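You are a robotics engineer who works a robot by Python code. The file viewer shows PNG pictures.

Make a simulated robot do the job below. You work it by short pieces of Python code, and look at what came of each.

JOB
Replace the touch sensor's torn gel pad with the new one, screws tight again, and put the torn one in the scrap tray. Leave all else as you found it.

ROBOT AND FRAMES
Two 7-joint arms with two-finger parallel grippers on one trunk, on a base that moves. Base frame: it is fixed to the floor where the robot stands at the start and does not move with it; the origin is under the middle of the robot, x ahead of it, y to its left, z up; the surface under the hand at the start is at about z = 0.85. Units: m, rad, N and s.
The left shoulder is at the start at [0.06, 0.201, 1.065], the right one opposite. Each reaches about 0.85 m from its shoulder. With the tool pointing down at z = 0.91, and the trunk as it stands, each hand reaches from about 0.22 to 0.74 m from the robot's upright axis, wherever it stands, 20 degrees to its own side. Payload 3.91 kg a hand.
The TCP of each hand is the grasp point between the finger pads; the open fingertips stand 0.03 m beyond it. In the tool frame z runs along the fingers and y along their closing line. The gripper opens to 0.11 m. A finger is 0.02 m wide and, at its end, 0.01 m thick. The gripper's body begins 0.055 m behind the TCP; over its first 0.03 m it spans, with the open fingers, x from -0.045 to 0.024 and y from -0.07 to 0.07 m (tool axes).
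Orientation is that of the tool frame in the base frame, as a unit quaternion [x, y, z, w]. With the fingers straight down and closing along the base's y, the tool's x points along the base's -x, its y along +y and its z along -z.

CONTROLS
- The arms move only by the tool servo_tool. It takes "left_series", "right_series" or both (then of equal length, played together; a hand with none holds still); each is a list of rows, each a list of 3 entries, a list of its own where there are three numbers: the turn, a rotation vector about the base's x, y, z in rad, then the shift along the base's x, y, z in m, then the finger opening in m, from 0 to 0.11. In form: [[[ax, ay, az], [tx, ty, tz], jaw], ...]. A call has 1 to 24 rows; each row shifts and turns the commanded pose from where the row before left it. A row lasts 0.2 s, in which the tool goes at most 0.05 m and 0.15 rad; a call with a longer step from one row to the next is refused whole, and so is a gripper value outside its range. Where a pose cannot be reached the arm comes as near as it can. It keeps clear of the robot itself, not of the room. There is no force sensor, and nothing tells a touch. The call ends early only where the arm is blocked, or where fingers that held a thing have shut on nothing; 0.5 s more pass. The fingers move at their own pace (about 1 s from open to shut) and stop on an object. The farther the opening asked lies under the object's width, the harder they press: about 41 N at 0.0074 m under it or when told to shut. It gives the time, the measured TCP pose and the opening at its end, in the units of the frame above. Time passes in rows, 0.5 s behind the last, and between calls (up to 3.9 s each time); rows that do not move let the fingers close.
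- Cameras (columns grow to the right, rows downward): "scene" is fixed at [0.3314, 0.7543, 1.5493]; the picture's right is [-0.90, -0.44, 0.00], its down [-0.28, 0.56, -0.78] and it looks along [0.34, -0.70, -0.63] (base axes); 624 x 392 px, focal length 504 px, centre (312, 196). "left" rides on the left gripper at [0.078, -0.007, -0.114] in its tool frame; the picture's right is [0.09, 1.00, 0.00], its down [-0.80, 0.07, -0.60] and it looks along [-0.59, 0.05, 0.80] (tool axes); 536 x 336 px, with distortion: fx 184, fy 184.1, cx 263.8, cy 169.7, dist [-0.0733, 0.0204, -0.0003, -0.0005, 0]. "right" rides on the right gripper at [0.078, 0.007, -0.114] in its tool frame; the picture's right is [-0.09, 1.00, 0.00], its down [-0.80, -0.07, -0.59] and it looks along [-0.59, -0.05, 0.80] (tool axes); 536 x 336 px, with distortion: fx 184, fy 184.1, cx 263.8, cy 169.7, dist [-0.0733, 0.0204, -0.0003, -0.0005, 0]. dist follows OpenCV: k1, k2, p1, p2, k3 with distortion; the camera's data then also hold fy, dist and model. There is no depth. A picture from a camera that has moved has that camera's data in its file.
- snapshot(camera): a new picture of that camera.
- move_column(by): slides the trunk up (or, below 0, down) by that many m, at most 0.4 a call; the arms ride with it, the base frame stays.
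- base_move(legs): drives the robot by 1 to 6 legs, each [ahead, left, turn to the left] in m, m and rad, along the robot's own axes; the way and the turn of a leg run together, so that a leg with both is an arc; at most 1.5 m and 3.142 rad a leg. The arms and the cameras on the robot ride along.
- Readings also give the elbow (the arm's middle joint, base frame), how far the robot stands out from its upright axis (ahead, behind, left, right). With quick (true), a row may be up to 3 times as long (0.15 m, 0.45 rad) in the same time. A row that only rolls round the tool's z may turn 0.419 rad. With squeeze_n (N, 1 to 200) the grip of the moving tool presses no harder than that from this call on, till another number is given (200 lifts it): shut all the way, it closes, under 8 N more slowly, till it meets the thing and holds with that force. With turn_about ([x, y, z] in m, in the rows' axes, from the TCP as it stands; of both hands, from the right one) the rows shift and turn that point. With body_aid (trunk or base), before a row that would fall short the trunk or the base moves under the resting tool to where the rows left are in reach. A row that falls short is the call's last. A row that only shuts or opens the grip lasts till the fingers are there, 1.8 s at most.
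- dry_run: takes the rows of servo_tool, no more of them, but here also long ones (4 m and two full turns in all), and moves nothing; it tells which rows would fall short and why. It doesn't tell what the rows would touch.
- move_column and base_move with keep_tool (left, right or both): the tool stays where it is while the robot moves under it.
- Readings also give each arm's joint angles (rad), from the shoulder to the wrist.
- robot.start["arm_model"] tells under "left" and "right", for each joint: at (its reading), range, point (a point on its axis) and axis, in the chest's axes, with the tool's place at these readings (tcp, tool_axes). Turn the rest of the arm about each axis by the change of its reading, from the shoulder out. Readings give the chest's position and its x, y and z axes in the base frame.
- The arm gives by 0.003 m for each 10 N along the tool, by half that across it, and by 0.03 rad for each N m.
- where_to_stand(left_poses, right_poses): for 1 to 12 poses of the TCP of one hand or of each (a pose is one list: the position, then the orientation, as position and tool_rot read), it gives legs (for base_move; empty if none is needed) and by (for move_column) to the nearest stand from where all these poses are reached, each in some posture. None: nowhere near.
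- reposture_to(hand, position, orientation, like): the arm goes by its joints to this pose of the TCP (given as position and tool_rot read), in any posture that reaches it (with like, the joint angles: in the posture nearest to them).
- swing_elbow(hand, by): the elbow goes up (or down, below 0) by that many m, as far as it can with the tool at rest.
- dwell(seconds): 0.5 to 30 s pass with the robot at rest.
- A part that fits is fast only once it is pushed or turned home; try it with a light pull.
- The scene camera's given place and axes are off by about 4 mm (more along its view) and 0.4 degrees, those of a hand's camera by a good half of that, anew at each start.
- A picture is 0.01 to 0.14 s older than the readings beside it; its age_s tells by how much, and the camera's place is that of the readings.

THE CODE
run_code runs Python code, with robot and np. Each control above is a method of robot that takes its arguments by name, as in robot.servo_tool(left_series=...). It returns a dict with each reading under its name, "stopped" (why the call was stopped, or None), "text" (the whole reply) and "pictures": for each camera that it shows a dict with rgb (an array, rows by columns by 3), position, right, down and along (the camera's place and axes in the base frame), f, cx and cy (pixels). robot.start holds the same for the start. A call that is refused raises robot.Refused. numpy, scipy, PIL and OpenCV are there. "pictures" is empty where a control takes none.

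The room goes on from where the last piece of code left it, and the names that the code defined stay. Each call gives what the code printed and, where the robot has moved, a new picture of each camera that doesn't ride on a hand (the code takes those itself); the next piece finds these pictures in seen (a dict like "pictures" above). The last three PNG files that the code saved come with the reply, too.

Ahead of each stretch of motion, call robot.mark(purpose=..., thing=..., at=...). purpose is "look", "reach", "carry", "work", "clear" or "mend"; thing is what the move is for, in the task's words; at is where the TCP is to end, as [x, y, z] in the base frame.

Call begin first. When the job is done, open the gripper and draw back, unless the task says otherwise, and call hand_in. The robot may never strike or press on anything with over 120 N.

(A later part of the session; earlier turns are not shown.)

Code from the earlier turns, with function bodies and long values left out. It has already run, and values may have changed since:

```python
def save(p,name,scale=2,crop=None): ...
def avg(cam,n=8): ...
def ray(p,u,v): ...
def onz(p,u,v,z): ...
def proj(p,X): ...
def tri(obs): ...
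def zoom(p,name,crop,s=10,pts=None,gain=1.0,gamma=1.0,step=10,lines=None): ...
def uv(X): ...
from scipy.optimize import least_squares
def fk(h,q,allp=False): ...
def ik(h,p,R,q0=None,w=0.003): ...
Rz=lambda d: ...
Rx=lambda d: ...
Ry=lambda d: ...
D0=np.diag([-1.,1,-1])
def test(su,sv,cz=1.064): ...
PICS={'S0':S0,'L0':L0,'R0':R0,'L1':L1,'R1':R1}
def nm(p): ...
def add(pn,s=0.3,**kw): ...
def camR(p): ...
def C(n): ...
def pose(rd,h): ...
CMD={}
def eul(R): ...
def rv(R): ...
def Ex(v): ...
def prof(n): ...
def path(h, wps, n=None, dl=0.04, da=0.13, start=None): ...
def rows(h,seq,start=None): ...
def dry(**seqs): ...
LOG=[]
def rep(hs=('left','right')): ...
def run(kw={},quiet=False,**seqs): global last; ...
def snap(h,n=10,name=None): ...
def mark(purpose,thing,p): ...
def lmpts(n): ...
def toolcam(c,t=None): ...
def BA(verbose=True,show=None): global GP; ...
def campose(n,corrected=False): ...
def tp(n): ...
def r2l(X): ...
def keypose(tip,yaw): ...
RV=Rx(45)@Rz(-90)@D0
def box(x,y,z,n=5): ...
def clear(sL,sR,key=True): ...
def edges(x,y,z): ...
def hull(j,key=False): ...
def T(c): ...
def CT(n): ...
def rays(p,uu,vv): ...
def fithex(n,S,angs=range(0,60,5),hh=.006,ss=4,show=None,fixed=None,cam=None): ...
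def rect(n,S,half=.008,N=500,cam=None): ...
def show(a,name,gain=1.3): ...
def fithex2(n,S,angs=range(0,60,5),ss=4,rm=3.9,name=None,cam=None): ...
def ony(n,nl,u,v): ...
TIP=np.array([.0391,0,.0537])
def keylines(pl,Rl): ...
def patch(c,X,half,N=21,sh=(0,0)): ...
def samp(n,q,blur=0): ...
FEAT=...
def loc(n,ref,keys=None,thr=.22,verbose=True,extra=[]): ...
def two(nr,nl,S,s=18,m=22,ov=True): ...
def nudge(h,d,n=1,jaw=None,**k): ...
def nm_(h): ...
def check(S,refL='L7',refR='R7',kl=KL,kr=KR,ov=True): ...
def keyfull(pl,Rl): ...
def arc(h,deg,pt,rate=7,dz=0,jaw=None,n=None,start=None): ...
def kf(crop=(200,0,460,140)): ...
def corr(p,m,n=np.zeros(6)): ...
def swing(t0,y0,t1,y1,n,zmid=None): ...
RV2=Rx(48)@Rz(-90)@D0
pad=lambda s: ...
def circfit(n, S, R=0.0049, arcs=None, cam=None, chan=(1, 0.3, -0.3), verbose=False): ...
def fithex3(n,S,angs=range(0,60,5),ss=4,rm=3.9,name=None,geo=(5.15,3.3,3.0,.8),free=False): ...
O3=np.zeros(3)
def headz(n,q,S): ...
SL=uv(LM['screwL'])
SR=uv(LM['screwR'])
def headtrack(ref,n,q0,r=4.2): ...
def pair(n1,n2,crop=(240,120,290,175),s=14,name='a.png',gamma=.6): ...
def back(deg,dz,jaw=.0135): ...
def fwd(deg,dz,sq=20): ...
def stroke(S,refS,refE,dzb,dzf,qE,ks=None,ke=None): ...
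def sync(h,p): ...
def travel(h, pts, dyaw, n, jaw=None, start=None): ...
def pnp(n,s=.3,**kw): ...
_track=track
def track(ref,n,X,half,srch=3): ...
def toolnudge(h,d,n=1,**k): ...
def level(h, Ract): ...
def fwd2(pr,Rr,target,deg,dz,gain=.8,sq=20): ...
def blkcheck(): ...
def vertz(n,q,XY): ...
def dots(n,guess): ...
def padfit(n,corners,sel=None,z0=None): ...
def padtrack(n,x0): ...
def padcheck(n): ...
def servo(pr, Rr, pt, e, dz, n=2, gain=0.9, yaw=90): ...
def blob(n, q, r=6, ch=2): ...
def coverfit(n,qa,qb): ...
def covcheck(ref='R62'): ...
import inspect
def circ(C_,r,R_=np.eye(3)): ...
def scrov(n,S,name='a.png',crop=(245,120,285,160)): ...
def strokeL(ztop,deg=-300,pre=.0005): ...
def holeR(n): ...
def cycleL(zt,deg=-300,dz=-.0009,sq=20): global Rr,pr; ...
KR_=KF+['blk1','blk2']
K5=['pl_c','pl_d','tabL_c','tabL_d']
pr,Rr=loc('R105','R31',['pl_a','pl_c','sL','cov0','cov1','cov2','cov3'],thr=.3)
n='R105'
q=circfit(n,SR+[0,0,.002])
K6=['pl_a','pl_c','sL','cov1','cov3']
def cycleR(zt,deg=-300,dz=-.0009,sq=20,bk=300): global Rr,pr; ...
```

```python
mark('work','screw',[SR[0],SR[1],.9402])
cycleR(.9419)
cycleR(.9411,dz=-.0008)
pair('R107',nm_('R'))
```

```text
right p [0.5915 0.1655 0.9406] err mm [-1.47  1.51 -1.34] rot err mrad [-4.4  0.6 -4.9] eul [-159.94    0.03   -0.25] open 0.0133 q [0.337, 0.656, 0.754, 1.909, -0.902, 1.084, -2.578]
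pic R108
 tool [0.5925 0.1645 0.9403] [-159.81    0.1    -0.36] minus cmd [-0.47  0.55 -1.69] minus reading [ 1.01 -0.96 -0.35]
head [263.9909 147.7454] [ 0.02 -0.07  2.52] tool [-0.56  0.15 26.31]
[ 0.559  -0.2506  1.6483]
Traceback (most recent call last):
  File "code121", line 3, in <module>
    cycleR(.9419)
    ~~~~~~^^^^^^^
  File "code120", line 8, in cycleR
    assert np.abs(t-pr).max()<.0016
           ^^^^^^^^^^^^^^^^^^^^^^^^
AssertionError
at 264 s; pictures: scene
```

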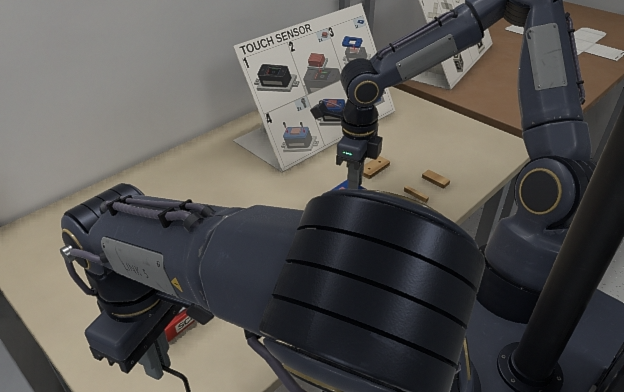

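```python
def endR():
    global pr,Rr
    snap('right');n=nm_('R');pr,Rr=loc(n,'R105',K6);q=circfit(n,SR+[0,0,.001]);print('head',q,np.round((headz(n,q,SR)-SR)*1e3,2),'tool',np.round((pr-SR)*1e3,2))
    fithex3(n,SL,name='b.png')
fwd2(pr,Rr,[SR[0],SR[1]-.0001,.9412],-300,-.0007,gain=.7)
endR()
cycleR(.9407,dz=-.0007)
pair('R107',nm_('R'))
```

```text
right p [0.5937 0.1648 0.9407] err mm [0.81 0.49 0.48] rot err mrad [  3.5  10.2 -10.4] eul [-100.41    0.58    0.2 ] open 0.0084 q [-0.504, 0.555, -0.358, 1.899, -0.208, 0.803, 2.091]
pic R109
R109 nz [ 1.28 -0.13  0.71  0.26 -0.43  0.67] pl_a(0.08,-0.20|0.16) sL(0.13,-0.14|0.13) cov1(-0.08,0.11|0.15) cov3(-0.06,0.10|0.09)
 tool [0.5935 0.1647 0.941 ] [-100.37    0.68    0.35] minus cmd [0.61 0.33 0.83] minus reading [-0.2  -0.16  0.34]
head [263.9072 148.1888] [ 0.18 -0.05  2.21] tool [ 0.45  0.3  27.1 ]
R109 0:6.5 5:6.0 10:5.8 15:6.0 20:6.5 25:7.0 30:7.5 35:7.8 40:7.9 45:7.7 50:7.4 55:7.0
 fit cx,cy,ang,blur,af,rc,dep,k [0.12 0.01 9.93 0.55] rms 5.80
 centre [0.5932 0.2501 0.9137] [227.8661  32.8731]
right p [0.5935 0.1654 0.941 ] err mm [0.62 1.06 0.78] rot err mrad [3.1 3.2 1.8] eul [-159.71    0.18    0.18] open 0.0132 q [0.356, 0.66, 0.773, 1.906, -0.904, 1.087, -2.588]
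pic R110
 tool [0.5935 0.1638 0.9403] [-159.57    0.15    0.18] minus cmd [ 0.6  -0.54  0.04] minus reading [-0.02 -1.6  -0.74]
head [263.0686 148.1436] [-0.    0.    1.79] tool [ 0.43 -0.56 26.31]
[-0.4342  0.4601  0.4425]
right p [0.5938 0.1654 0.9397] err mm [0.24 1.56 0.14] rot err mrad [  6.3  10.4 -10.4] eul [-100.41    0.59    0.37] open 0.0085 q [-0.487, 0.553, -0.337, 1.901, -0.223, 0.801, 2.101]
pic R111
R111 nz [ 1.29 -0.08  0.11  0.46 -0.22 -0.26] pl_a(-0.01,-0.35|0.18) sL(0.26,-0.10|0.13) cov1(-0.13,0.24|0.18) cov3(-0.06,0.06|0.10)
 tool [0.5935 0.1646 0.94  ] [-100.35    0.57    0.29] minus cmd [0.02 0.83 0.42] minus reading [-0.22 -0.73  0.28]
head [263.831  148.3495] [ 0.18 -0.05  1.5 ] tool [ 0.45  0.27 26.04]
R111 0:5.7 5:5.0 10:4.6 15:4.7 20:5.1 25:5.7 30:6.4 35:6.8 40:7.1 45:7.1 50:6.9 55:6.4
 fit cx,cy,ang,blur,af,rc,dep,k [ 0.03  0.06 11.52  0.59] rms 4.60
 centre [0.5931 0.2502 0.9137] [227.3126  32.702 ]
at 276 s; pictures: scene, b.png, a.png
```

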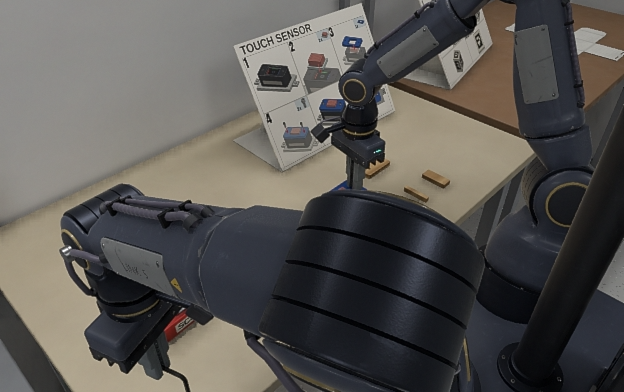

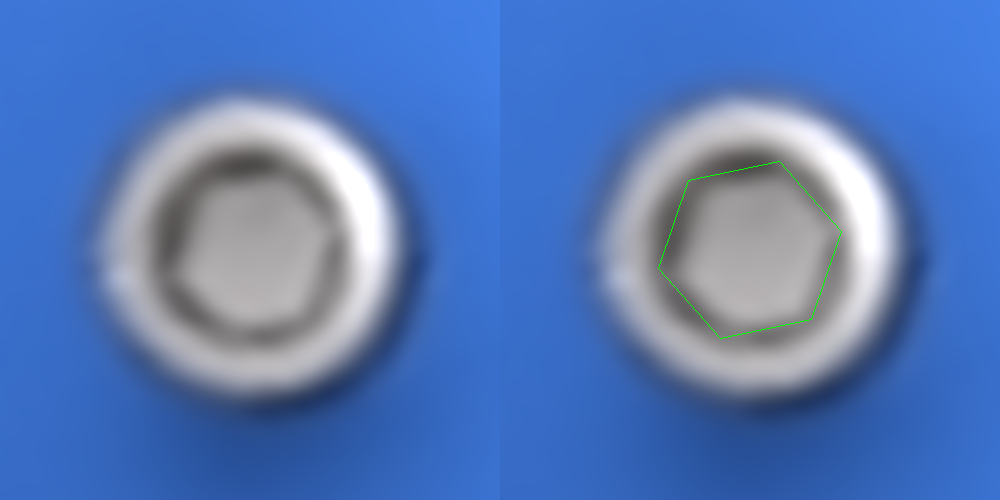

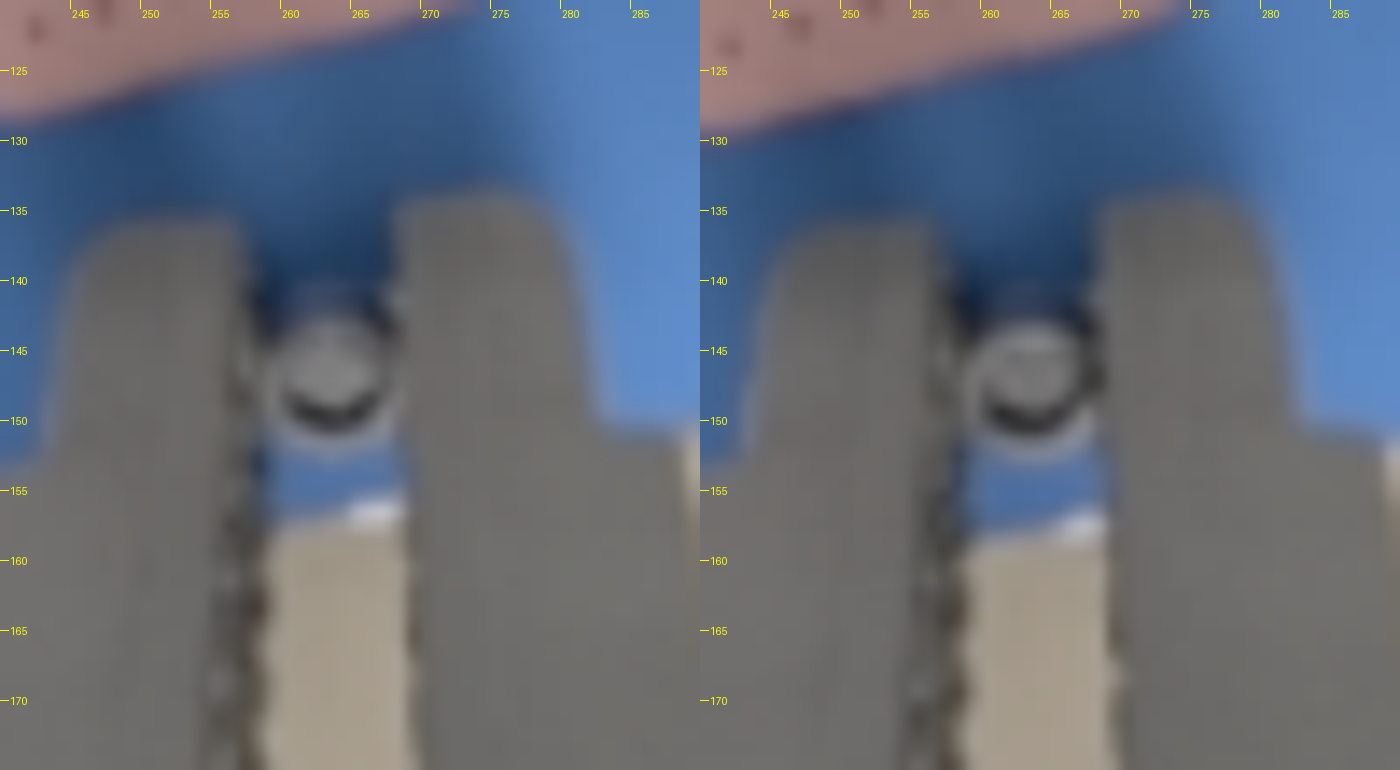

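```python
mark('work','screw',[SR[0],SR[1],.9396])
sync('right',pr)
p,R,_=CMD['right'];R=level('right',Rr);p=p+np.array([-.0003,-.0001,.0004])
s=[[p,R,.0135]];s+=arc('right',240,O3,rate=23.5,start=s[-1]);run(right=s)
snap('right');n=nm_('R');pr,Rr=loc(n,'R110',['pl_a','pl_b','tabR_a','tabR_b','boltR','blk1','blk2','blk3','blk4'],thr=.25);q=circfit(n,SR+[0,0,.001]);print('head',q,np.round((headz(n,q,SR)-SR)*1e3,2),'tool',np.round((pr-SR)*1e3,2))
zoom(PICS[n],'a.png',(150,0,400,200),4,pts=lmpts(n),gamma=.7)
```

```text
right p [0.5941 0.1643 0.939 ] err mm [ 0.86 -0.21 -1.38] rot err mrad [-10.6   8.2  10.7] eul [140.26   0.47  -0.61] open 0.0136 q [0.201, 0.6, 0.56, 1.897, -0.789, 1.014, -1.621]
pic R112
R112 nz [ 0.5  -2.45 -0.23 -0.38 -0.19 -0.1 ] pl_a(0.30,0.09|0.24) pl_b(-0.14,15.70|0.22) tabR_a(-0.07,-0.21|0.20) tabR_b(0.01,-0.14|0.16)
 tool [0.5945 0.1639 0.9411] [140.19   0.58  -0.58] minus cmd [ 1.29 -0.6   0.74] minus reading [ 0.42 -0.38  2.12]
head [263.9488 148.4386] [0.1  0.11 1.25] tool [ 1.44 -0.43 27.17]
at 279 s; pictures: scene, a.png
```

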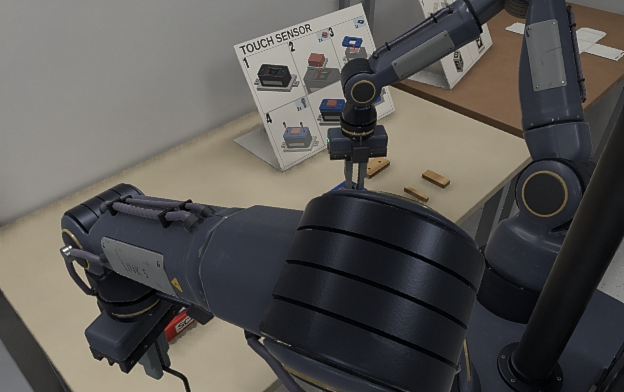

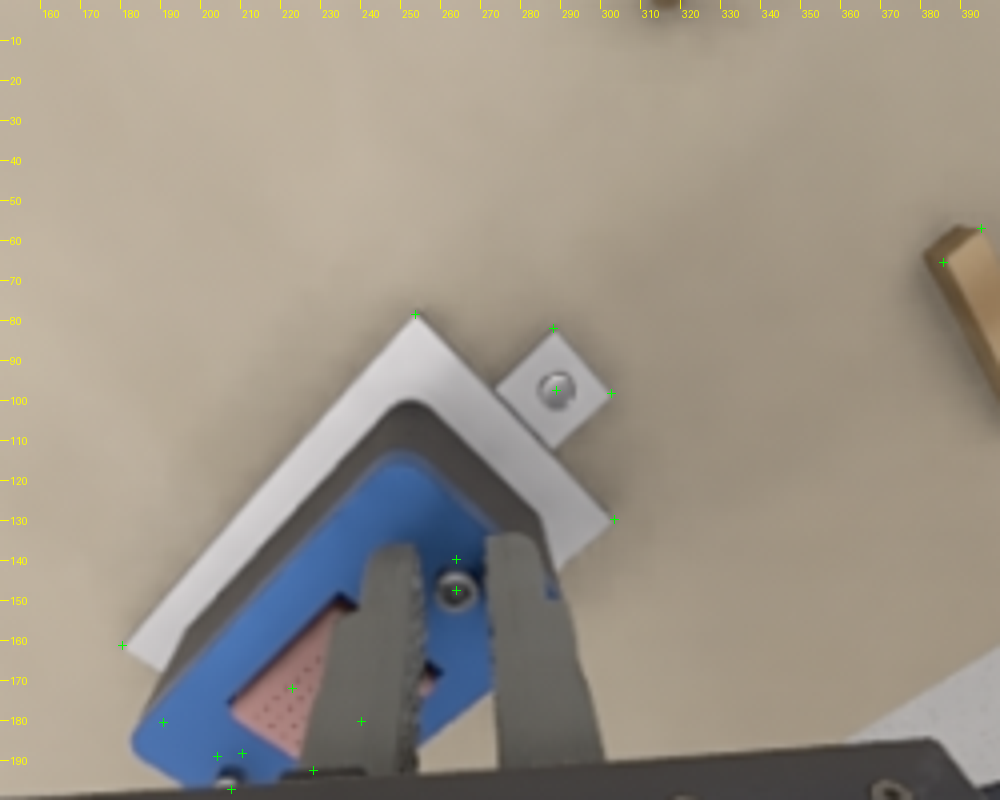

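```python
pr=pr.copy();pr[2]=.9405
fwd2(pr,Rr,[SR[0],SR[1]-.0001,.9405],-240,-.0006,gain=.55)
endR()
pair('R111',nm_('R'))
print(RV,RV2,CMD)
for i in range(5,21): 
    c=LOG[i][0];print(i+2,'L',c['left'][0],np.round(eul(c['left'][1]),1),'R',c['right'][0],np.round(eul(c['right'][1]),1),LOG[i][1]['left_joint angles'])
```

```text
right p [0.5935 0.1645 0.939 ] err mm [-0.2   0.33 -0.9 ] rot err mrad [  2.6   3.  -10.4] eul [-100.41    0.17    0.15] open 0.0085 q [-0.494, 0.553, -0.339, 1.906, -0.232, 0.794, 2.112]
pic R113
R113 nz [ 1.    0.68  1.04  0.88 -0.2  -3.25] pl_a(-0.02,-0.24|0.14) sL(0.34,0.09|0.15) cov1(-0.10,0.33|0.15) cov3(-0.05,-0.09|0.10)
 tool [0.593  0.1651 0.9396] [-100.44    0.24    0.01] minus cmd [-0.69  0.96 -0.34] minus reading [-0.49  0.63  0.56]
head [263.8855 148.215 ] [-0.19  0.05  0.47] tool [-0.04  0.72 25.61]
R113 0:5.4 5:4.8 10:4.4 15:4.5 20:4.9 25:5.4 30:6.0 35:6.4 40:6.6 45:6.6 50:6.4 55:5.9
 fit cx,cy,ang,blur,af,rc,dep,k [ 0.07  0.16 11.8   0.57] rms 4.39
 centre [0.5932 0.2503 0.9137] [227.5859  32.912 ]
[[-0.      1.      0.    ]
 [ 0.7071  0.      0.7071]
 [ 0.7071  0.     -0.7071]] [[-0.      1.      0.    ]
 [ 0.6691  0.      0.7431]
 [ 0.7431  0.     -0.6691]] {'left': [array([0.46, 0.7 , 1.02]), array([[-0.9397, -0.342 ,  0.    ],
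       [-0.342 ,  0.9397,  0.    ],
       [ 0.    ,  0.    , -1.    ]]), 0.0], 'right': [array([0.5937, 0.1641, 0.9399]), array([[ 0.1704,  0.9854,  0.    ],
       [ 0.9854, -0.1704,  0.    ],
       [ 0.    ,  0.    , -1.    ]]), 0.0]}
7 L [0.614  0.2151 0.993 ] [-60.   0.  -0.] R [0.594 0.14  0.893] [-90.   0.  45.] [-0.679, 0.853, 0.028, 1.388, -0.312, 1.15, -0.18]
8 L [0.6131 0.2179 0.9685] [-60.   0.  -0.] R [0.594 0.14  0.893] [-90.   0.  45.] [-0.668, 0.878, 0.021, 1.431, -0.321, 1.082, -0.171]
9 L [0.6142 0.2183 0.9665] [-60.   0.  -0.] R [0.594 0.14  0.893] [-90.   0.  45.] [-0.665, 0.881, 0.021, 1.429, -0.323, 1.079, -0.173]
10 L [0.6141 0.2184 0.9625] [-60.   0.  -0.] R [0.594 0.14  0.893] [-90.   0.  45.] [-0.663, 0.885, 0.019, 1.435, -0.323, 1.066, -0.173]
11 L [0.6245 0.2271 0.9625] [-40.   0.  -0.] R [0.594 0.14  0.893] [-90.   0.  45.] [-0.693, 0.883, -0.065, 1.428, -0.262, 1.052, 0.106]
12 L [0.5811 0.289  0.9629] [110.   0.  -0.] R [0.594 0.14  0.893] [-90.   0.  45.] [-1.117, 0.838, -0.74, 1.721, 0.276, 0.942, 2.257]
13 L [0.5811 0.289  0.9849] [110.   0.  -0.] R [0.594 0.14  0.893] [-90.   0.  45.] [-1.141, 0.805, -0.759, 1.7, 0.255, 0.998, 2.271]
14 L [0.6138 0.1325 0.9718] [-60.   0.  -0.] R [0.595 0.058 0.908] [-90.   0.  48.] [-0.778, 1.059, 0.031, 1.148, -0.291, 1.204, -0.105]
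15 L [0.6132 0.1307 0.967 ] [-60.   0.  -0.] R [0.595 0.058 0.908] [-90.   0.  48.] [-0.782, 1.066, 0.03, 1.154, -0.291, 1.194, -0.099]
16 L [0.6139 0.1302 0.9662] [-60.   0.  -0.] R [0.595 0.058 0.908] [-90.   0.  48.] [-0.78, 1.073, 0.03, 1.147, -0.291, 1.194, -0.099]
17 L [0.6139 0.1304 0.9628] [-60.   0.  -0.] R [0.595 0.058 0.908] [-90.   0.  48.] [-0.78, 1.073, 0.03, 1.152, -0.293, 1.185, -0.099]
18 L [0.6215 0.1361 0.9628] [-46.   0.  -0.] R [0.595 0.058 0.908] [-90.   0.  48.] [-0.785, 1.07, -0.019, 1.148, -0.244, 1.176, 0.091]
19 L [0.581  0.201  0.9634] [110.   0.  -0.] R [0.595 0.058 0.908] [-90.   0.  48.] [-1.18, 0.998, -0.698, 1.499, 0.339, 1.054, 2.396]
20 L [0.46 0.7  1.02] [20.  0. -0.] R [0.5956 0.1642 0.9523] [-100.    0.   -0.] [-0.817, -0.246, -1.138, 2.046, -0.614, 1.159, 0.269]
21 L [0.46 0.7  1.02] [20.  0. -0.] R [0.5949 0.1638 0.94  ] [-100.    0.   -0.] [-0.817, -0.246, -1.138, 2.046, -0.614, 1.159, 0.269]
22 L [0.46 0.7  1.02] [20.  0. -0.] R [0.5951 0.1639 0.94  ] [-160.    0.   -0.] [-0.84, -0.26, -1.15, 2.046, -0.628, 1.168, 0.283]
at 283 s; pictures: scene, b.png, a.png
```

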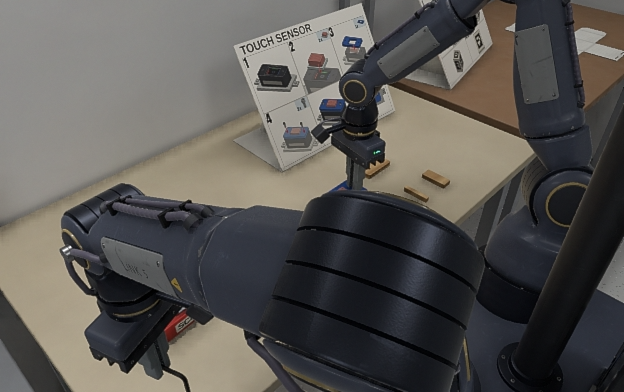

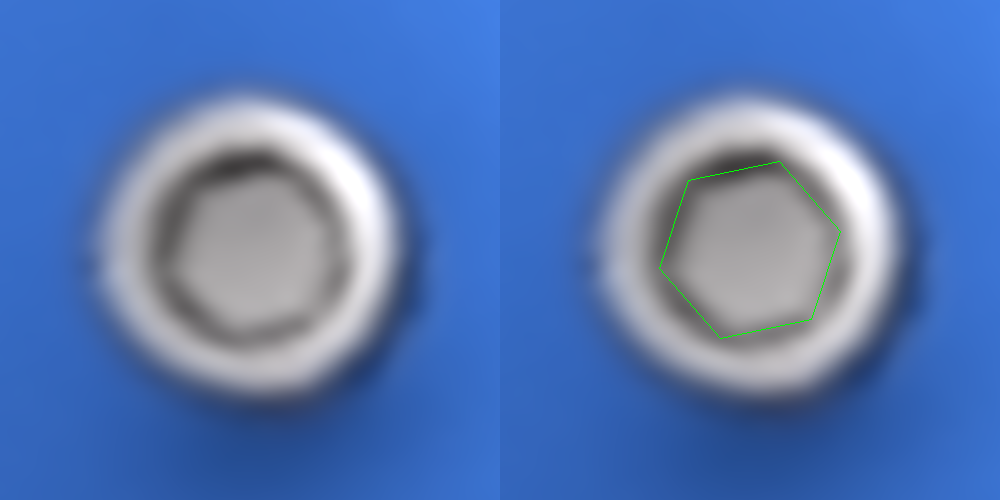

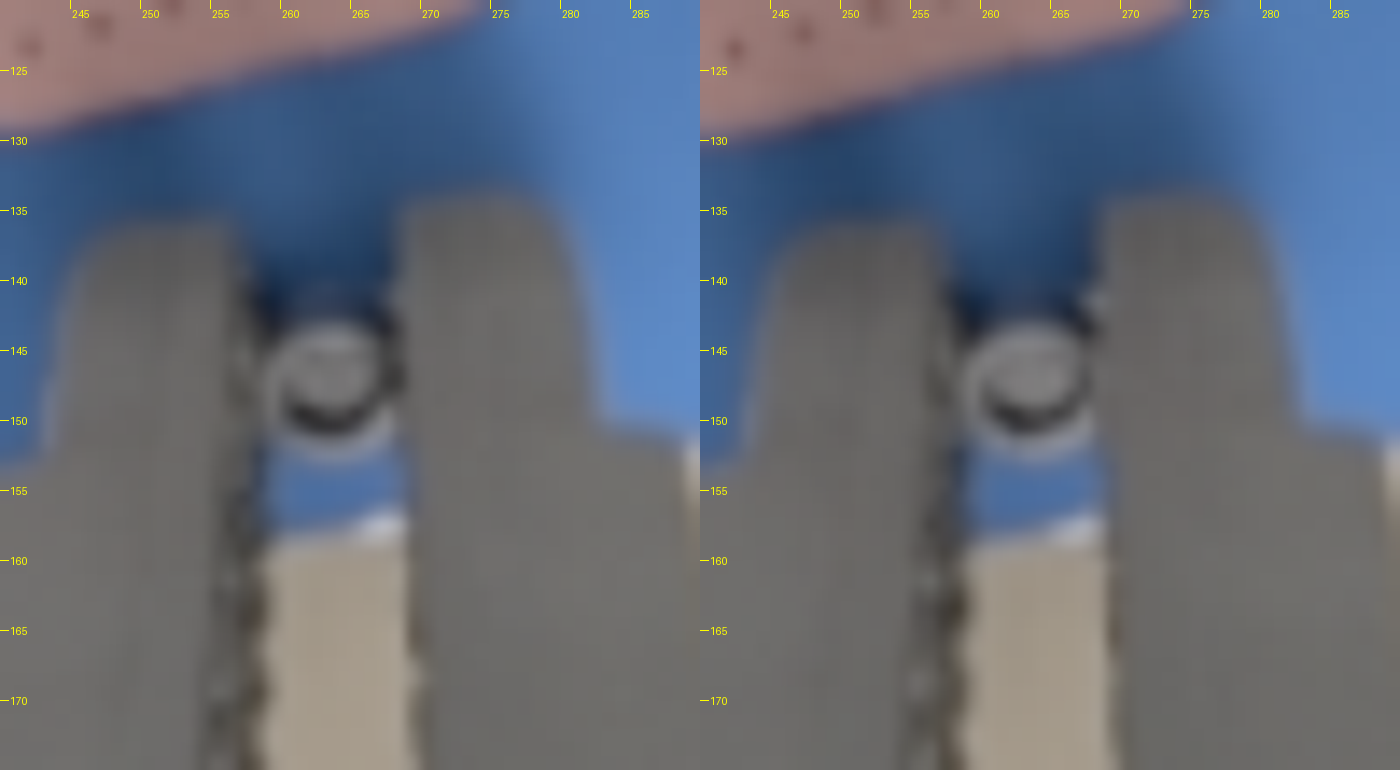

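```python
sync('right',pr)
tgt=np.array([.594,.092,.912]);Rt=Rx(3)@Rz(-90)@D0
mark('clear','screw',tgt)
p,R,_=CMD['right']
s=[[p,R,.02]]
pts=travel('right',[p+[0,-.010,.005],[.5938,.120,.936],tgt],0,7,jaw=.11,start=s[-1])
for q,f in zip(pts,prof(7)): q[1]=Ex(f*rv(Rt@R.T))@R
s+=pts
print(np.round([q[0] for q in s],4))
run(right=s)
snap('right');n=nm_('R');save(PICS[n],'a.png',2)
pr,Rr=loc(n,'R14',['pl_a','pl_b','tabR_a','tabR_b','boltR','cov0','cov1'],thr=.3)
fithex3(n,SR,name='b.png')
```

```text
[[0.593  0.1651 0.9396]
 [0.593  0.1622 0.9421]
 [0.593  0.1542 0.9445]
 [0.5934 0.1376 0.9417]
 [0.5938 0.12   0.936 ]
 [0.5939 0.1058 0.927 ]
 [0.594  0.0962 0.9172]
 [0.594  0.092  0.912 ]]
right p [0.5939 0.0913 0.9125] err mm [-0.14 -0.72  0.5 ] rot err mrad [-1.2  2.5 -4. ] eul [-90.24   0.13   2.93] open 0.1099 q [-0.234, 0.522, -0.307, 1.936, -0.227, 0.71, 1.71]
pic R114
R114 nz [ 1.19  1.23 -1.07  0.44 -0.43 -0.35] pl_a(0.06,0.30|0.22) tabR_a(-0.04,-0.08|0.13) tabR_b(0.03,-0.14|0.23)
 tool [0.5936 0.0907 0.9113] [-90.32   0.26   2.93] minus cmd [-0.42 -1.34 -0.66] minus reading [-0.28 -0.62 -1.16]
R114 0:8.5 5:7.9 10:7.1 15:6.4 20:6.0 25:6.2 30:6.8 35:7.7 40:8.3 45:8.8 50:9.0 55:8.8
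 fit cx,cy,ang,blur,af,rc,dep,k [ 0.14 -0.16 20.61  0.53] rms 5.98
 centre [0.5932 0.1642 0.9139] [250.0416  51.1187]
at 286 s; pictures: scene, a.png, b.png
```

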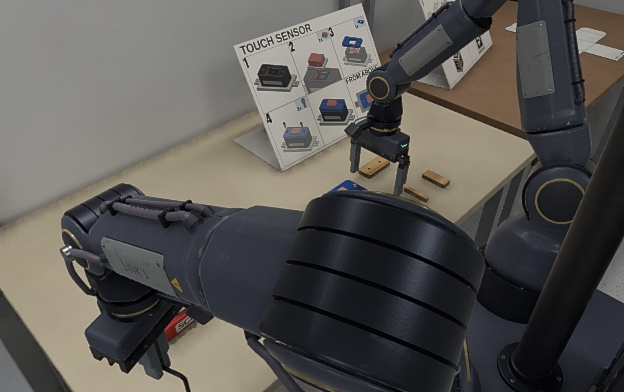

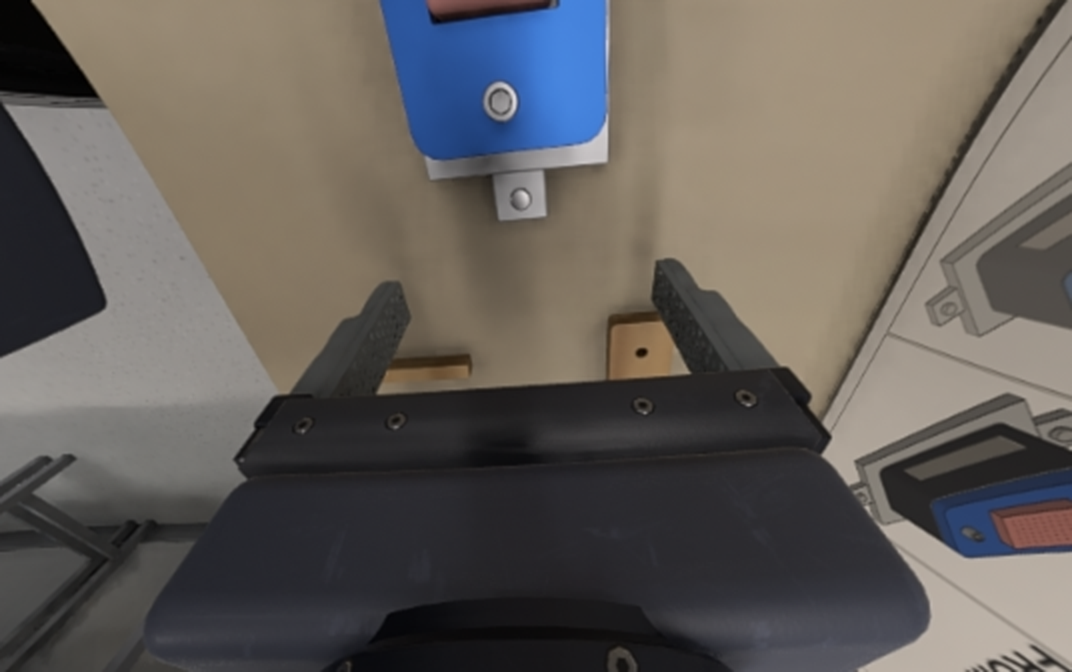

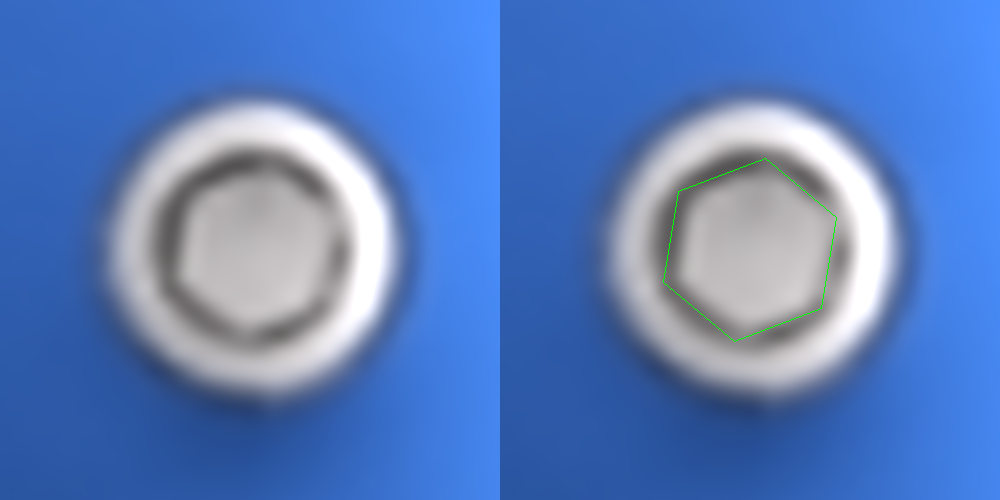

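```python
HEXL,HEXR=11.7,20.6
sync('right',pr)
sR=path('right',[([.594,.14,.893],RV,.11)],n=9)
ph,Rh=keypose(SL+[0,0,.007],HEXL+60)
sL=travel('left',[[.53,.46,1.015],ph+[-.008,.022,.018],ph],HEXL+60-20,14)
print(np.round([q[0] for q in sL],4))
clear(sL,sR)
dry(left=sL,right=sR+[sR[-1]]*5)
a=arc('left',-150,TIP,n=10,start=sL[-1]);clear(a,sR[-1:])
dry(left=sL+a)
print(robot.start['arm_model']['left'])
```

```text
[[0.4636 0.6843 1.02  ]
 [0.4717 0.6513 1.0198]
 [0.4829 0.6087 1.0193]
 [0.4946 0.5675 1.0185]
 [0.5068 0.5279 1.0174]
 [0.5194 0.4899 1.0162]
 [0.5325 0.4534 1.0147]
 [0.548  0.416  1.012 ]
 [0.565  0.379  1.0077]
 [0.5811 0.3454 1.0022]
 [0.5936 0.3185 0.9957]
 [0.6008 0.3003 0.9876]
 [0.6043 0.2906 0.9788]
 [0.6054 0.2872 0.9744]]
hands/left-sensor/right-sensor/right-table mm
 [[447 416 376 339 306 275 247 211 169 129  99  77  63  58]
 [399 368 328 290 256 217 176 134  93  57  33  19  10   6]
 [ 50  44  36  29  25  24  24  24  24  24  24  24  24  24]
 [ 29  26  23  21  19  17  15  14  14  14  14  14  14  14]]
every row is in reach
hands/left-sensor/right-sensor/right-table mm
 [[58 62 72 56 47 33 23 25 25 24]
 [ 6  6  6  6  6  6  6  6  6  6]
 [24 24 24 24 24 24 24 24 24 24]
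 [14 14 14 14 14 14 14 14 14 14]]
every row is in reach
{'at': [-0.12043, 0.30892, -0.03037, 1.51076, -0.3468, 1.36729, 0.16982], 'range': [[-2.25147, 2.25147], [-1.46608, 2.05949], [-2.56563, 2.56563], [0.03491, 2.6529], [-2.86234, 2.86234], [-2.00713, 2.00713], [-3.00197, 3.00197]], 'point': [[0.0585, 0.1462, -0.1509], [0.0583, 0.2013, 0.0003], [0.0888, 0.231, 0.0924], [0.1598, 0.3001, 0.3072], [0.2562, 0.2836, 0.2872], [0.4611, 0.2485, 0.2448], [0.4613, 0.2485, 0.1748]], 'axis': [[-0.0015, 0.3428, 0.9394], [0.1206, 0.9326, -0.3402], [-0.3003, -0.2923, -0.908], [0.0918, 0.9386, -0.3326], [-0.9657, 0.1654, 0.2001], [0.1689, 0.9856, 0.0005], [-0.0022, -0.0001, 1.0]], 'slides': [False, False, False, False, False, False, False], 'tcp': [0.4616, 0.2486, 0.0398], 'tool_axes': [[-1.0, -0.0001, -0.0022], [-0.0001, 1.0, 0.0001], [0.0022, 0.0001, -1.0]]}
at 286 s; pictures: scene
```

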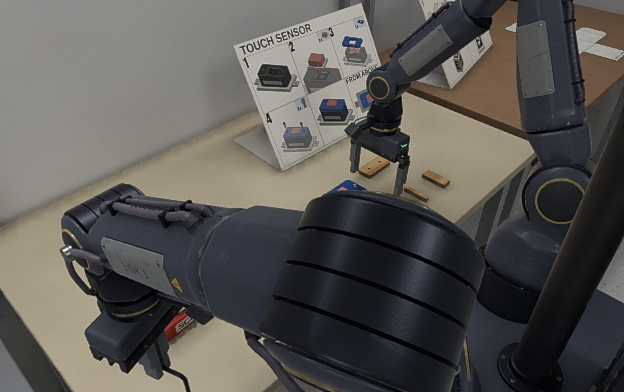

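```python
mark('carry','hex key',ph)
run(left=sL,right=sR,kw=dict(squeeze_n=200))
snap('right');snap('left');nL,nR=nm_('L'),nm_('R')
save(PICS[nL],'a.png',2);save(PICS[nR],'b.png',2)
pl,Rl=loc(nL,'L13',['pl_a','pl_b','pl_c','pl_d','tabL_c','tabL_d','sR','sL','cov0','cov1','cov2','cov3'],thr=.25);print('tip-socket',np.round((pl+Rl@TIP-SL)*1e3,2))
loc(nR,'R7',['pl_a','pl_b','pl_c','pl_d','sR','sL','cov0','cov1','cov3','boltR'],thr=.25)
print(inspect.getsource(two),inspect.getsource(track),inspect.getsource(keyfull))
```

```text
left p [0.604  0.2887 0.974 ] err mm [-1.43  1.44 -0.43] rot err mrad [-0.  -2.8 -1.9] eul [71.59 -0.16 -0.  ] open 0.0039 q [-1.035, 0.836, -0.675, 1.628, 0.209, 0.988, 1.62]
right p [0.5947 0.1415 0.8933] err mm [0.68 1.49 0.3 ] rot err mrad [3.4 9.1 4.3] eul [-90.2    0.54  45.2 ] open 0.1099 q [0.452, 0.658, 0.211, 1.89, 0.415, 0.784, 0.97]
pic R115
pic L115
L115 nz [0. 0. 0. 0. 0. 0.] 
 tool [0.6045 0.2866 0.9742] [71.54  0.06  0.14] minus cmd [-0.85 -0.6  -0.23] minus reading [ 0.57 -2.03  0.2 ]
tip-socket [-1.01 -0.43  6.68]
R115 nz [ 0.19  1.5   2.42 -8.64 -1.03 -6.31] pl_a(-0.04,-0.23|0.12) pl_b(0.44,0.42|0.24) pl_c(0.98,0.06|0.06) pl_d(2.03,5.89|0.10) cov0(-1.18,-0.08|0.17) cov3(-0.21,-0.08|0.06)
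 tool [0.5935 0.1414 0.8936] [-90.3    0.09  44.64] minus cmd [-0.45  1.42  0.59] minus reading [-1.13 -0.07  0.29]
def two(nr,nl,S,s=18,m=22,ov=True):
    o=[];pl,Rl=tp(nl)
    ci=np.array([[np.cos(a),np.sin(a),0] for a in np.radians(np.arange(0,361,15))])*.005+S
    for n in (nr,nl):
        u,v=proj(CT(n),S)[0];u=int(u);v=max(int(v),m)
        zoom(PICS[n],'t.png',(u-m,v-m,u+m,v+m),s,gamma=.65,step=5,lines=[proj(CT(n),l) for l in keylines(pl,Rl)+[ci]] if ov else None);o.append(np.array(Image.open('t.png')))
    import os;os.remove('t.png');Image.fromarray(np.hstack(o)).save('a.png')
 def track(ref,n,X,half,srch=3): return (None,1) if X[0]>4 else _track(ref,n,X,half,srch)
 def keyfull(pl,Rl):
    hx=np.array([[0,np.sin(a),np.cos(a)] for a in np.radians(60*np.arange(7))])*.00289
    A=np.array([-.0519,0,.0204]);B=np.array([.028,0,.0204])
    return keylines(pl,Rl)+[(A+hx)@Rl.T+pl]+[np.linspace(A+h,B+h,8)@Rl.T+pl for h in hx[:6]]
at 289 s; pictures: scene, a.png, b.png
```

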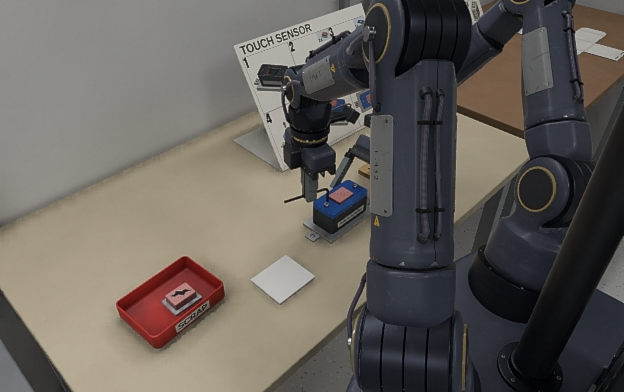

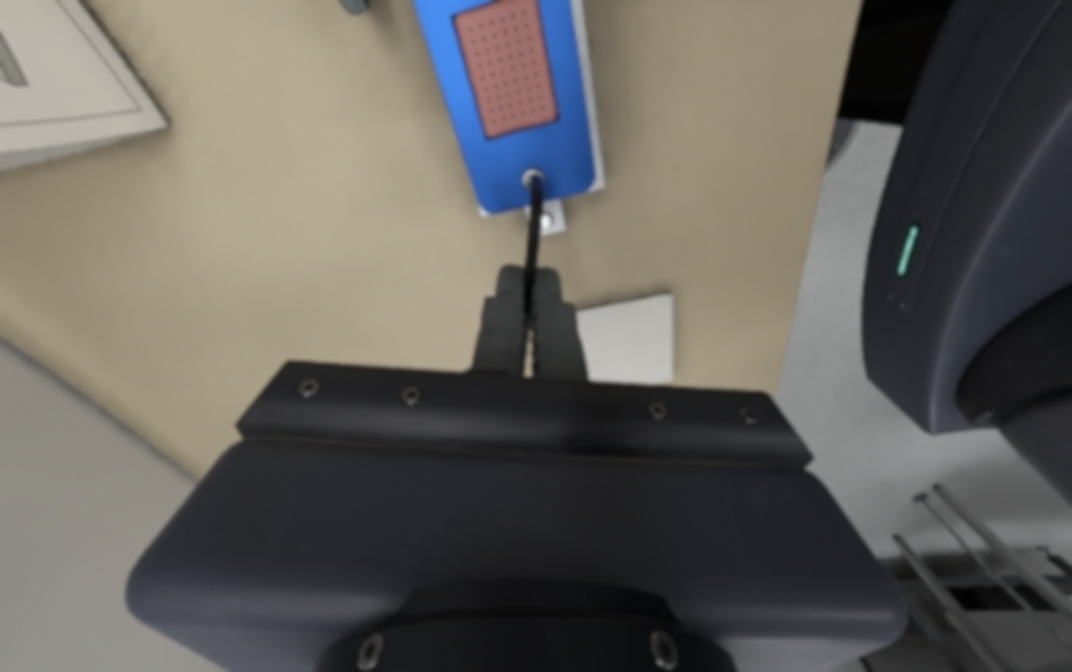

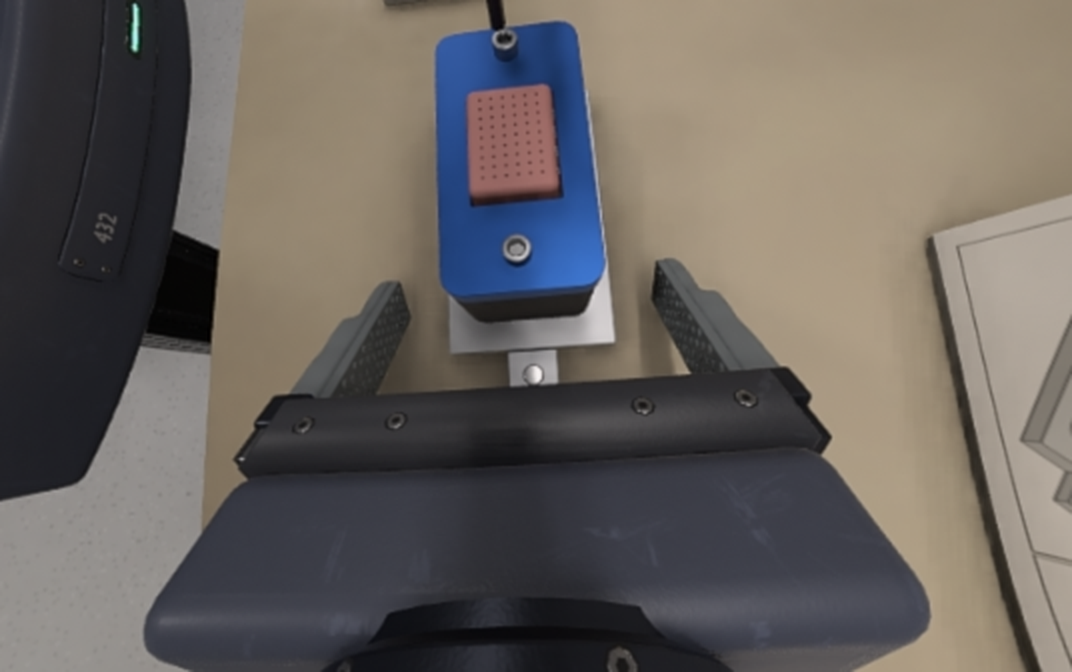

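```python
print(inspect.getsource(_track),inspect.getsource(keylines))
for ref in ['L12','L13','L19','L7']:
    if ref in PICS: print(ref,np.round(eul(tp(ref)[1]),1),[(k,np.round(track(ref,nL,np.array(FEAT[k][0]),FEAT[k][1])[1],2)) for k in ['pl_c','pl_d','tabL_c','tabL_d','cov2','cov3','opad2','opad3','sL']])
loc(nR,'R7',['pl_a','pl_b','sR','sL','boltR'],thr=.45)
two(nR,nL,SL)
zoom(PICS[nL],'b.png',(220,40,320,140),10,pts=lmpts(nL),gamma=.7)
```

```text
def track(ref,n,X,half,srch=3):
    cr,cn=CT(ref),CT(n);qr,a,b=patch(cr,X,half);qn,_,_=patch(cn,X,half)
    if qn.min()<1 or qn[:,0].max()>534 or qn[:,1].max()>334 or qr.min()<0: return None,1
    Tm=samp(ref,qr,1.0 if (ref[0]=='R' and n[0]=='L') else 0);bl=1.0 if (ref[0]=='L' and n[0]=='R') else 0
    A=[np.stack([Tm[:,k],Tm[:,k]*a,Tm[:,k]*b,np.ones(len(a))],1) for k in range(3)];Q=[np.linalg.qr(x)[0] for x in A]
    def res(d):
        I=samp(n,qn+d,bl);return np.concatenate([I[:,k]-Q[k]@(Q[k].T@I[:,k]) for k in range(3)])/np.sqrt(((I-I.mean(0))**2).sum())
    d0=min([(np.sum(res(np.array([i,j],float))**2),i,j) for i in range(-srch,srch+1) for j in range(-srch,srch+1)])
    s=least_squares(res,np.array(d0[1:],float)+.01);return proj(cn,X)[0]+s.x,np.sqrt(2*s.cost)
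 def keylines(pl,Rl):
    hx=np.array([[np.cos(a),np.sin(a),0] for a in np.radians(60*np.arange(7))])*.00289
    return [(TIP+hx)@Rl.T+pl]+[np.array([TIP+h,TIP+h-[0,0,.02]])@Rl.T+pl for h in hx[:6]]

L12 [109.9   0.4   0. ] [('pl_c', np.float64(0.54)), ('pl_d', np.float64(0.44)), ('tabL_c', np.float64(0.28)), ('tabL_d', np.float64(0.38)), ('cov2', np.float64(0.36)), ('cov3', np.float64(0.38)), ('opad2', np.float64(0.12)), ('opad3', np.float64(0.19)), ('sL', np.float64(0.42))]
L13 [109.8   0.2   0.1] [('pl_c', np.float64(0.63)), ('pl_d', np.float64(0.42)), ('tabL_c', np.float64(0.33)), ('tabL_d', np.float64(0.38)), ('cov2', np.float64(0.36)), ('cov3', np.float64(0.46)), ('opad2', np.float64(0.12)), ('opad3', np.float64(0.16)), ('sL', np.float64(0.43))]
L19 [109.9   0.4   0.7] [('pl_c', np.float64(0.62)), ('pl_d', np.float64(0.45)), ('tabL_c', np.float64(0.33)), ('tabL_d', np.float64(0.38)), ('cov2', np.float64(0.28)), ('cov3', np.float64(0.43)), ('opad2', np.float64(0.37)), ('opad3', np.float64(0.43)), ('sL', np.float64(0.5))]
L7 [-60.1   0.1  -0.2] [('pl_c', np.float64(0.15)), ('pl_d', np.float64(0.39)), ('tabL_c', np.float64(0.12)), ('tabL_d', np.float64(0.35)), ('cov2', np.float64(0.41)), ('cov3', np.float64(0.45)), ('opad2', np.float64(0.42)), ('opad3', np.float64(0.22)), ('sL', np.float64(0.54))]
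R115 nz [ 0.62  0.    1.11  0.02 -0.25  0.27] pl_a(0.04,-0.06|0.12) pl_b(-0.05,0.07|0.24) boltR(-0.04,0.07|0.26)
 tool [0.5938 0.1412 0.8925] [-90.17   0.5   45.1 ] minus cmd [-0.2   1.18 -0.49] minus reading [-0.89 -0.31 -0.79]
at 289 s; pictures: a.png, b.png
```

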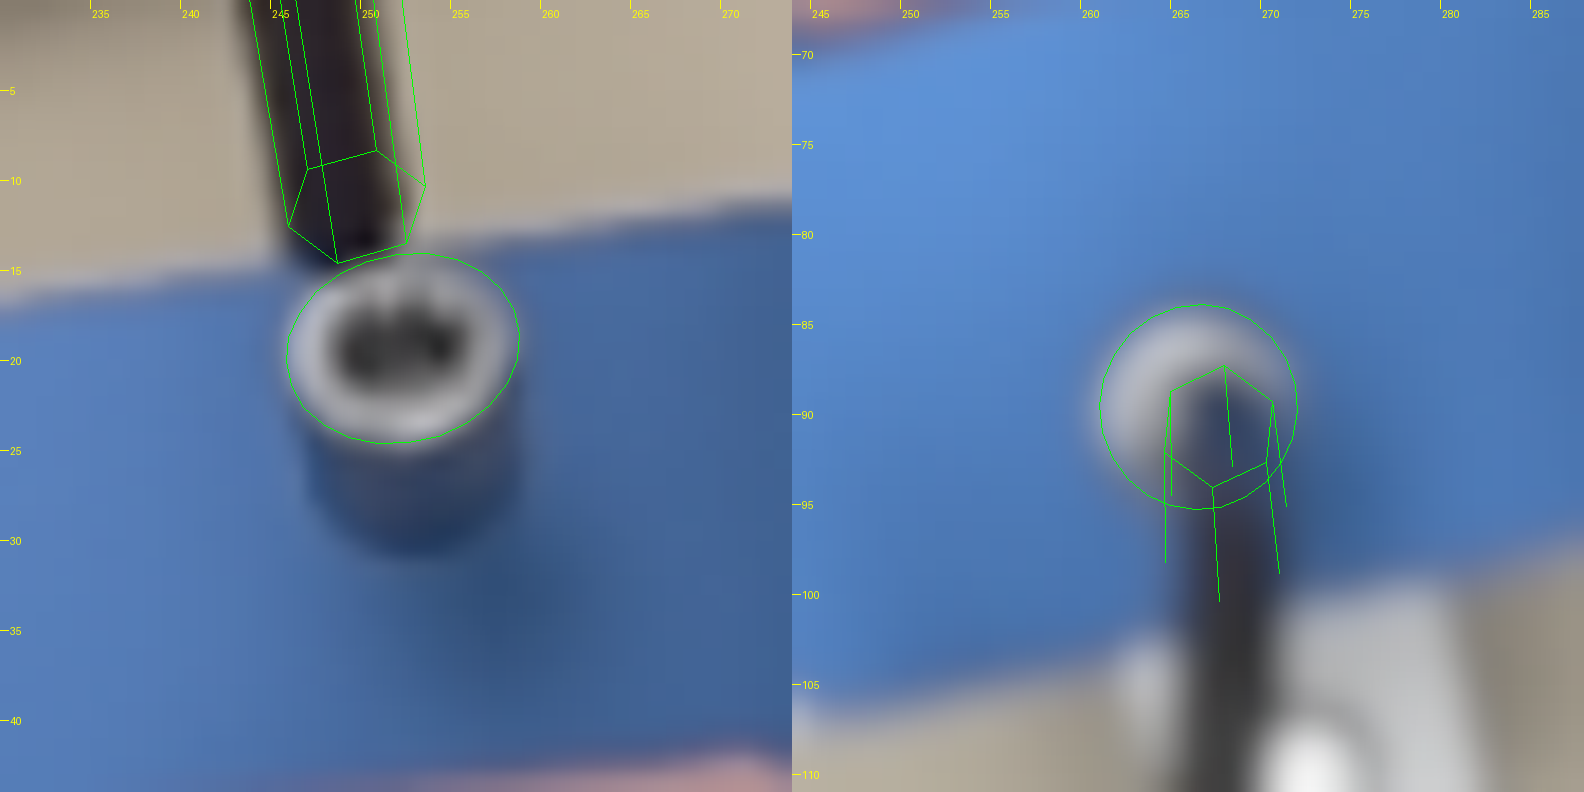

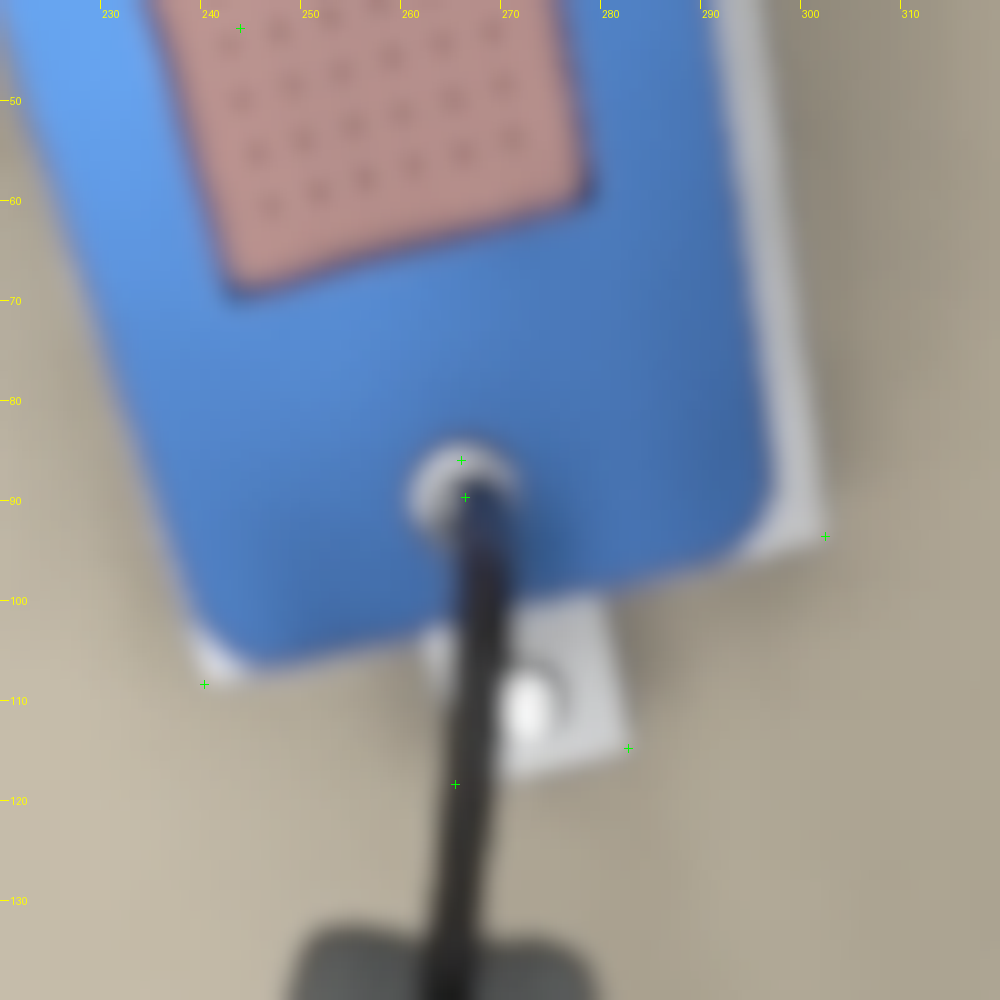

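```python
def arcfit(n,S,R=.0049,skip=50):
    # head centre from the part of its rim that the key does not hide (left camera)
    c=CT(n);S=np.array(S,float);Rl=tp(n)[1];a0=np.arctan2(Rl[1,0],Rl[0,0])
    for it in range(4):
        A=a0+np.radians(np.arange(-180+skip+20,181-skip-20,8));rr=np.arange(R-.0012,R+.0018,.00005);E_=[]
        for a in A:
            d=np.array([np.cos(a),np.sin(a),0]);I=samp(n,proj(c,S+rr[:,None]*d)-.5);I=I[:,0]/(I[:,2]+5);g=np.gradient(I);i=g.argmin()
            if 0<i<len(rr)-1: E_.append((d[0],d[1],rr[i],-g[i]))
        E_=np.array(E_);w=E_[:,3]/E_[:,3].max()
        s=least_squares(lambda x:np.r_[(E_[:,:2]@x[:2]+x[2]-E_[:,2]*1e3)*w,(x[2]-4.9)*3],[0,0,R*1e3],loss='soft_l1',f_scale=.2);S[:2]+=s.x[:2]*1e-3
    p=tp(n)[0];return S,proj(c,S)[0],Rl.T@(S-p)*1e3,s.x[2]
for k,S in [('L7',SL),('L8',SL),('L9',SL),('L10',SL),('L11',SL),('L12',SL),('L13',SL),('L16',SR),('L17',SR),('L18',SR),('L19',SR),(nL,SL)]:
    if k in PICS:
        X,q,t_,r_=arcfit(k,S);print(k,np.round(eul(tp(k)[1]),1),np.round((X-S)*1e3,2),np.round(q,2),np.round(t_,2),round(r_,2),PICS[k]['open'])
pair('L19',nL,crop=(245,75,290,145),s=12)
pair('R12',nR,crop=(232,0,272,40),s=16,name='b.png')
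```

```text
L7 [-60.1   0.1  -0.2] [-0.11  0.27  0.  ] [268.16  81.45] [41.86  0.62 81.  ] 5.13 0.0039
L8 [-59.9   0.1  -0.2] [0.55 0.06 0.  ] [269.04  90.11] [38.97  1.27 57.07] 4.87 0.0039
L9 [-60.    0.2  -0.3] [ 0.34 -0.34  0.  ] [267.56  90.07] [39.53 -0.16 54.18] 4.97 0.0039
L10 [-60.   -0.   -0.5] [ 0.73 -0.48  0.  ] [268.09  90.68] [39.71  0.24 51.27] 5.15 0.0039
L11 [-40.2  -0.4  -0.5] [ 0.96 -0.01  0.  ] [268.01  90.42] [39.94  0.14 51.16] 5.11 0.0039
L12 [109.9   0.4   0. ] [-0.22 -0.5   0.  ] [267.96  90.46] [39.96  0.09 50.92] 5.0 0.0039
L13 [109.8   0.2   0.1] [0.2  0.18 0.  ] [267.62  85.27] [39.98  0.13 72.11] 5.06 0.0039
L16 [-60.   -0.1  -0.1] [0.1  0.56 0.  ] [268.28  89.66] [40.09  0.41 53.48] 4.98 0.0039
L17 [-60.   -0.2  -0.1] [0.08 0.48 0.  ] [268.35  90.36] [40.04  0.43 51.08] 4.99 0.0039
L18 [-46.4  -0.1  -0.5] [0.09 0.21 0.  ] [268.22  90.38] [39.97  0.33 51.27] 5.16 0.0039
L19 [109.9   0.4   0.7] [ 1.14 -0.92  0.  ] [268.14  90.29] [40.11  0.24 50.92] 4.91 0.0039
L115 [71.5  0.1  0.1] [0.2  0.18 0.  ] [266.43  89.95] [38.16 -0.97 60.38] 4.97 0.0039
at 289 s; pictures: a.png, b.png
```

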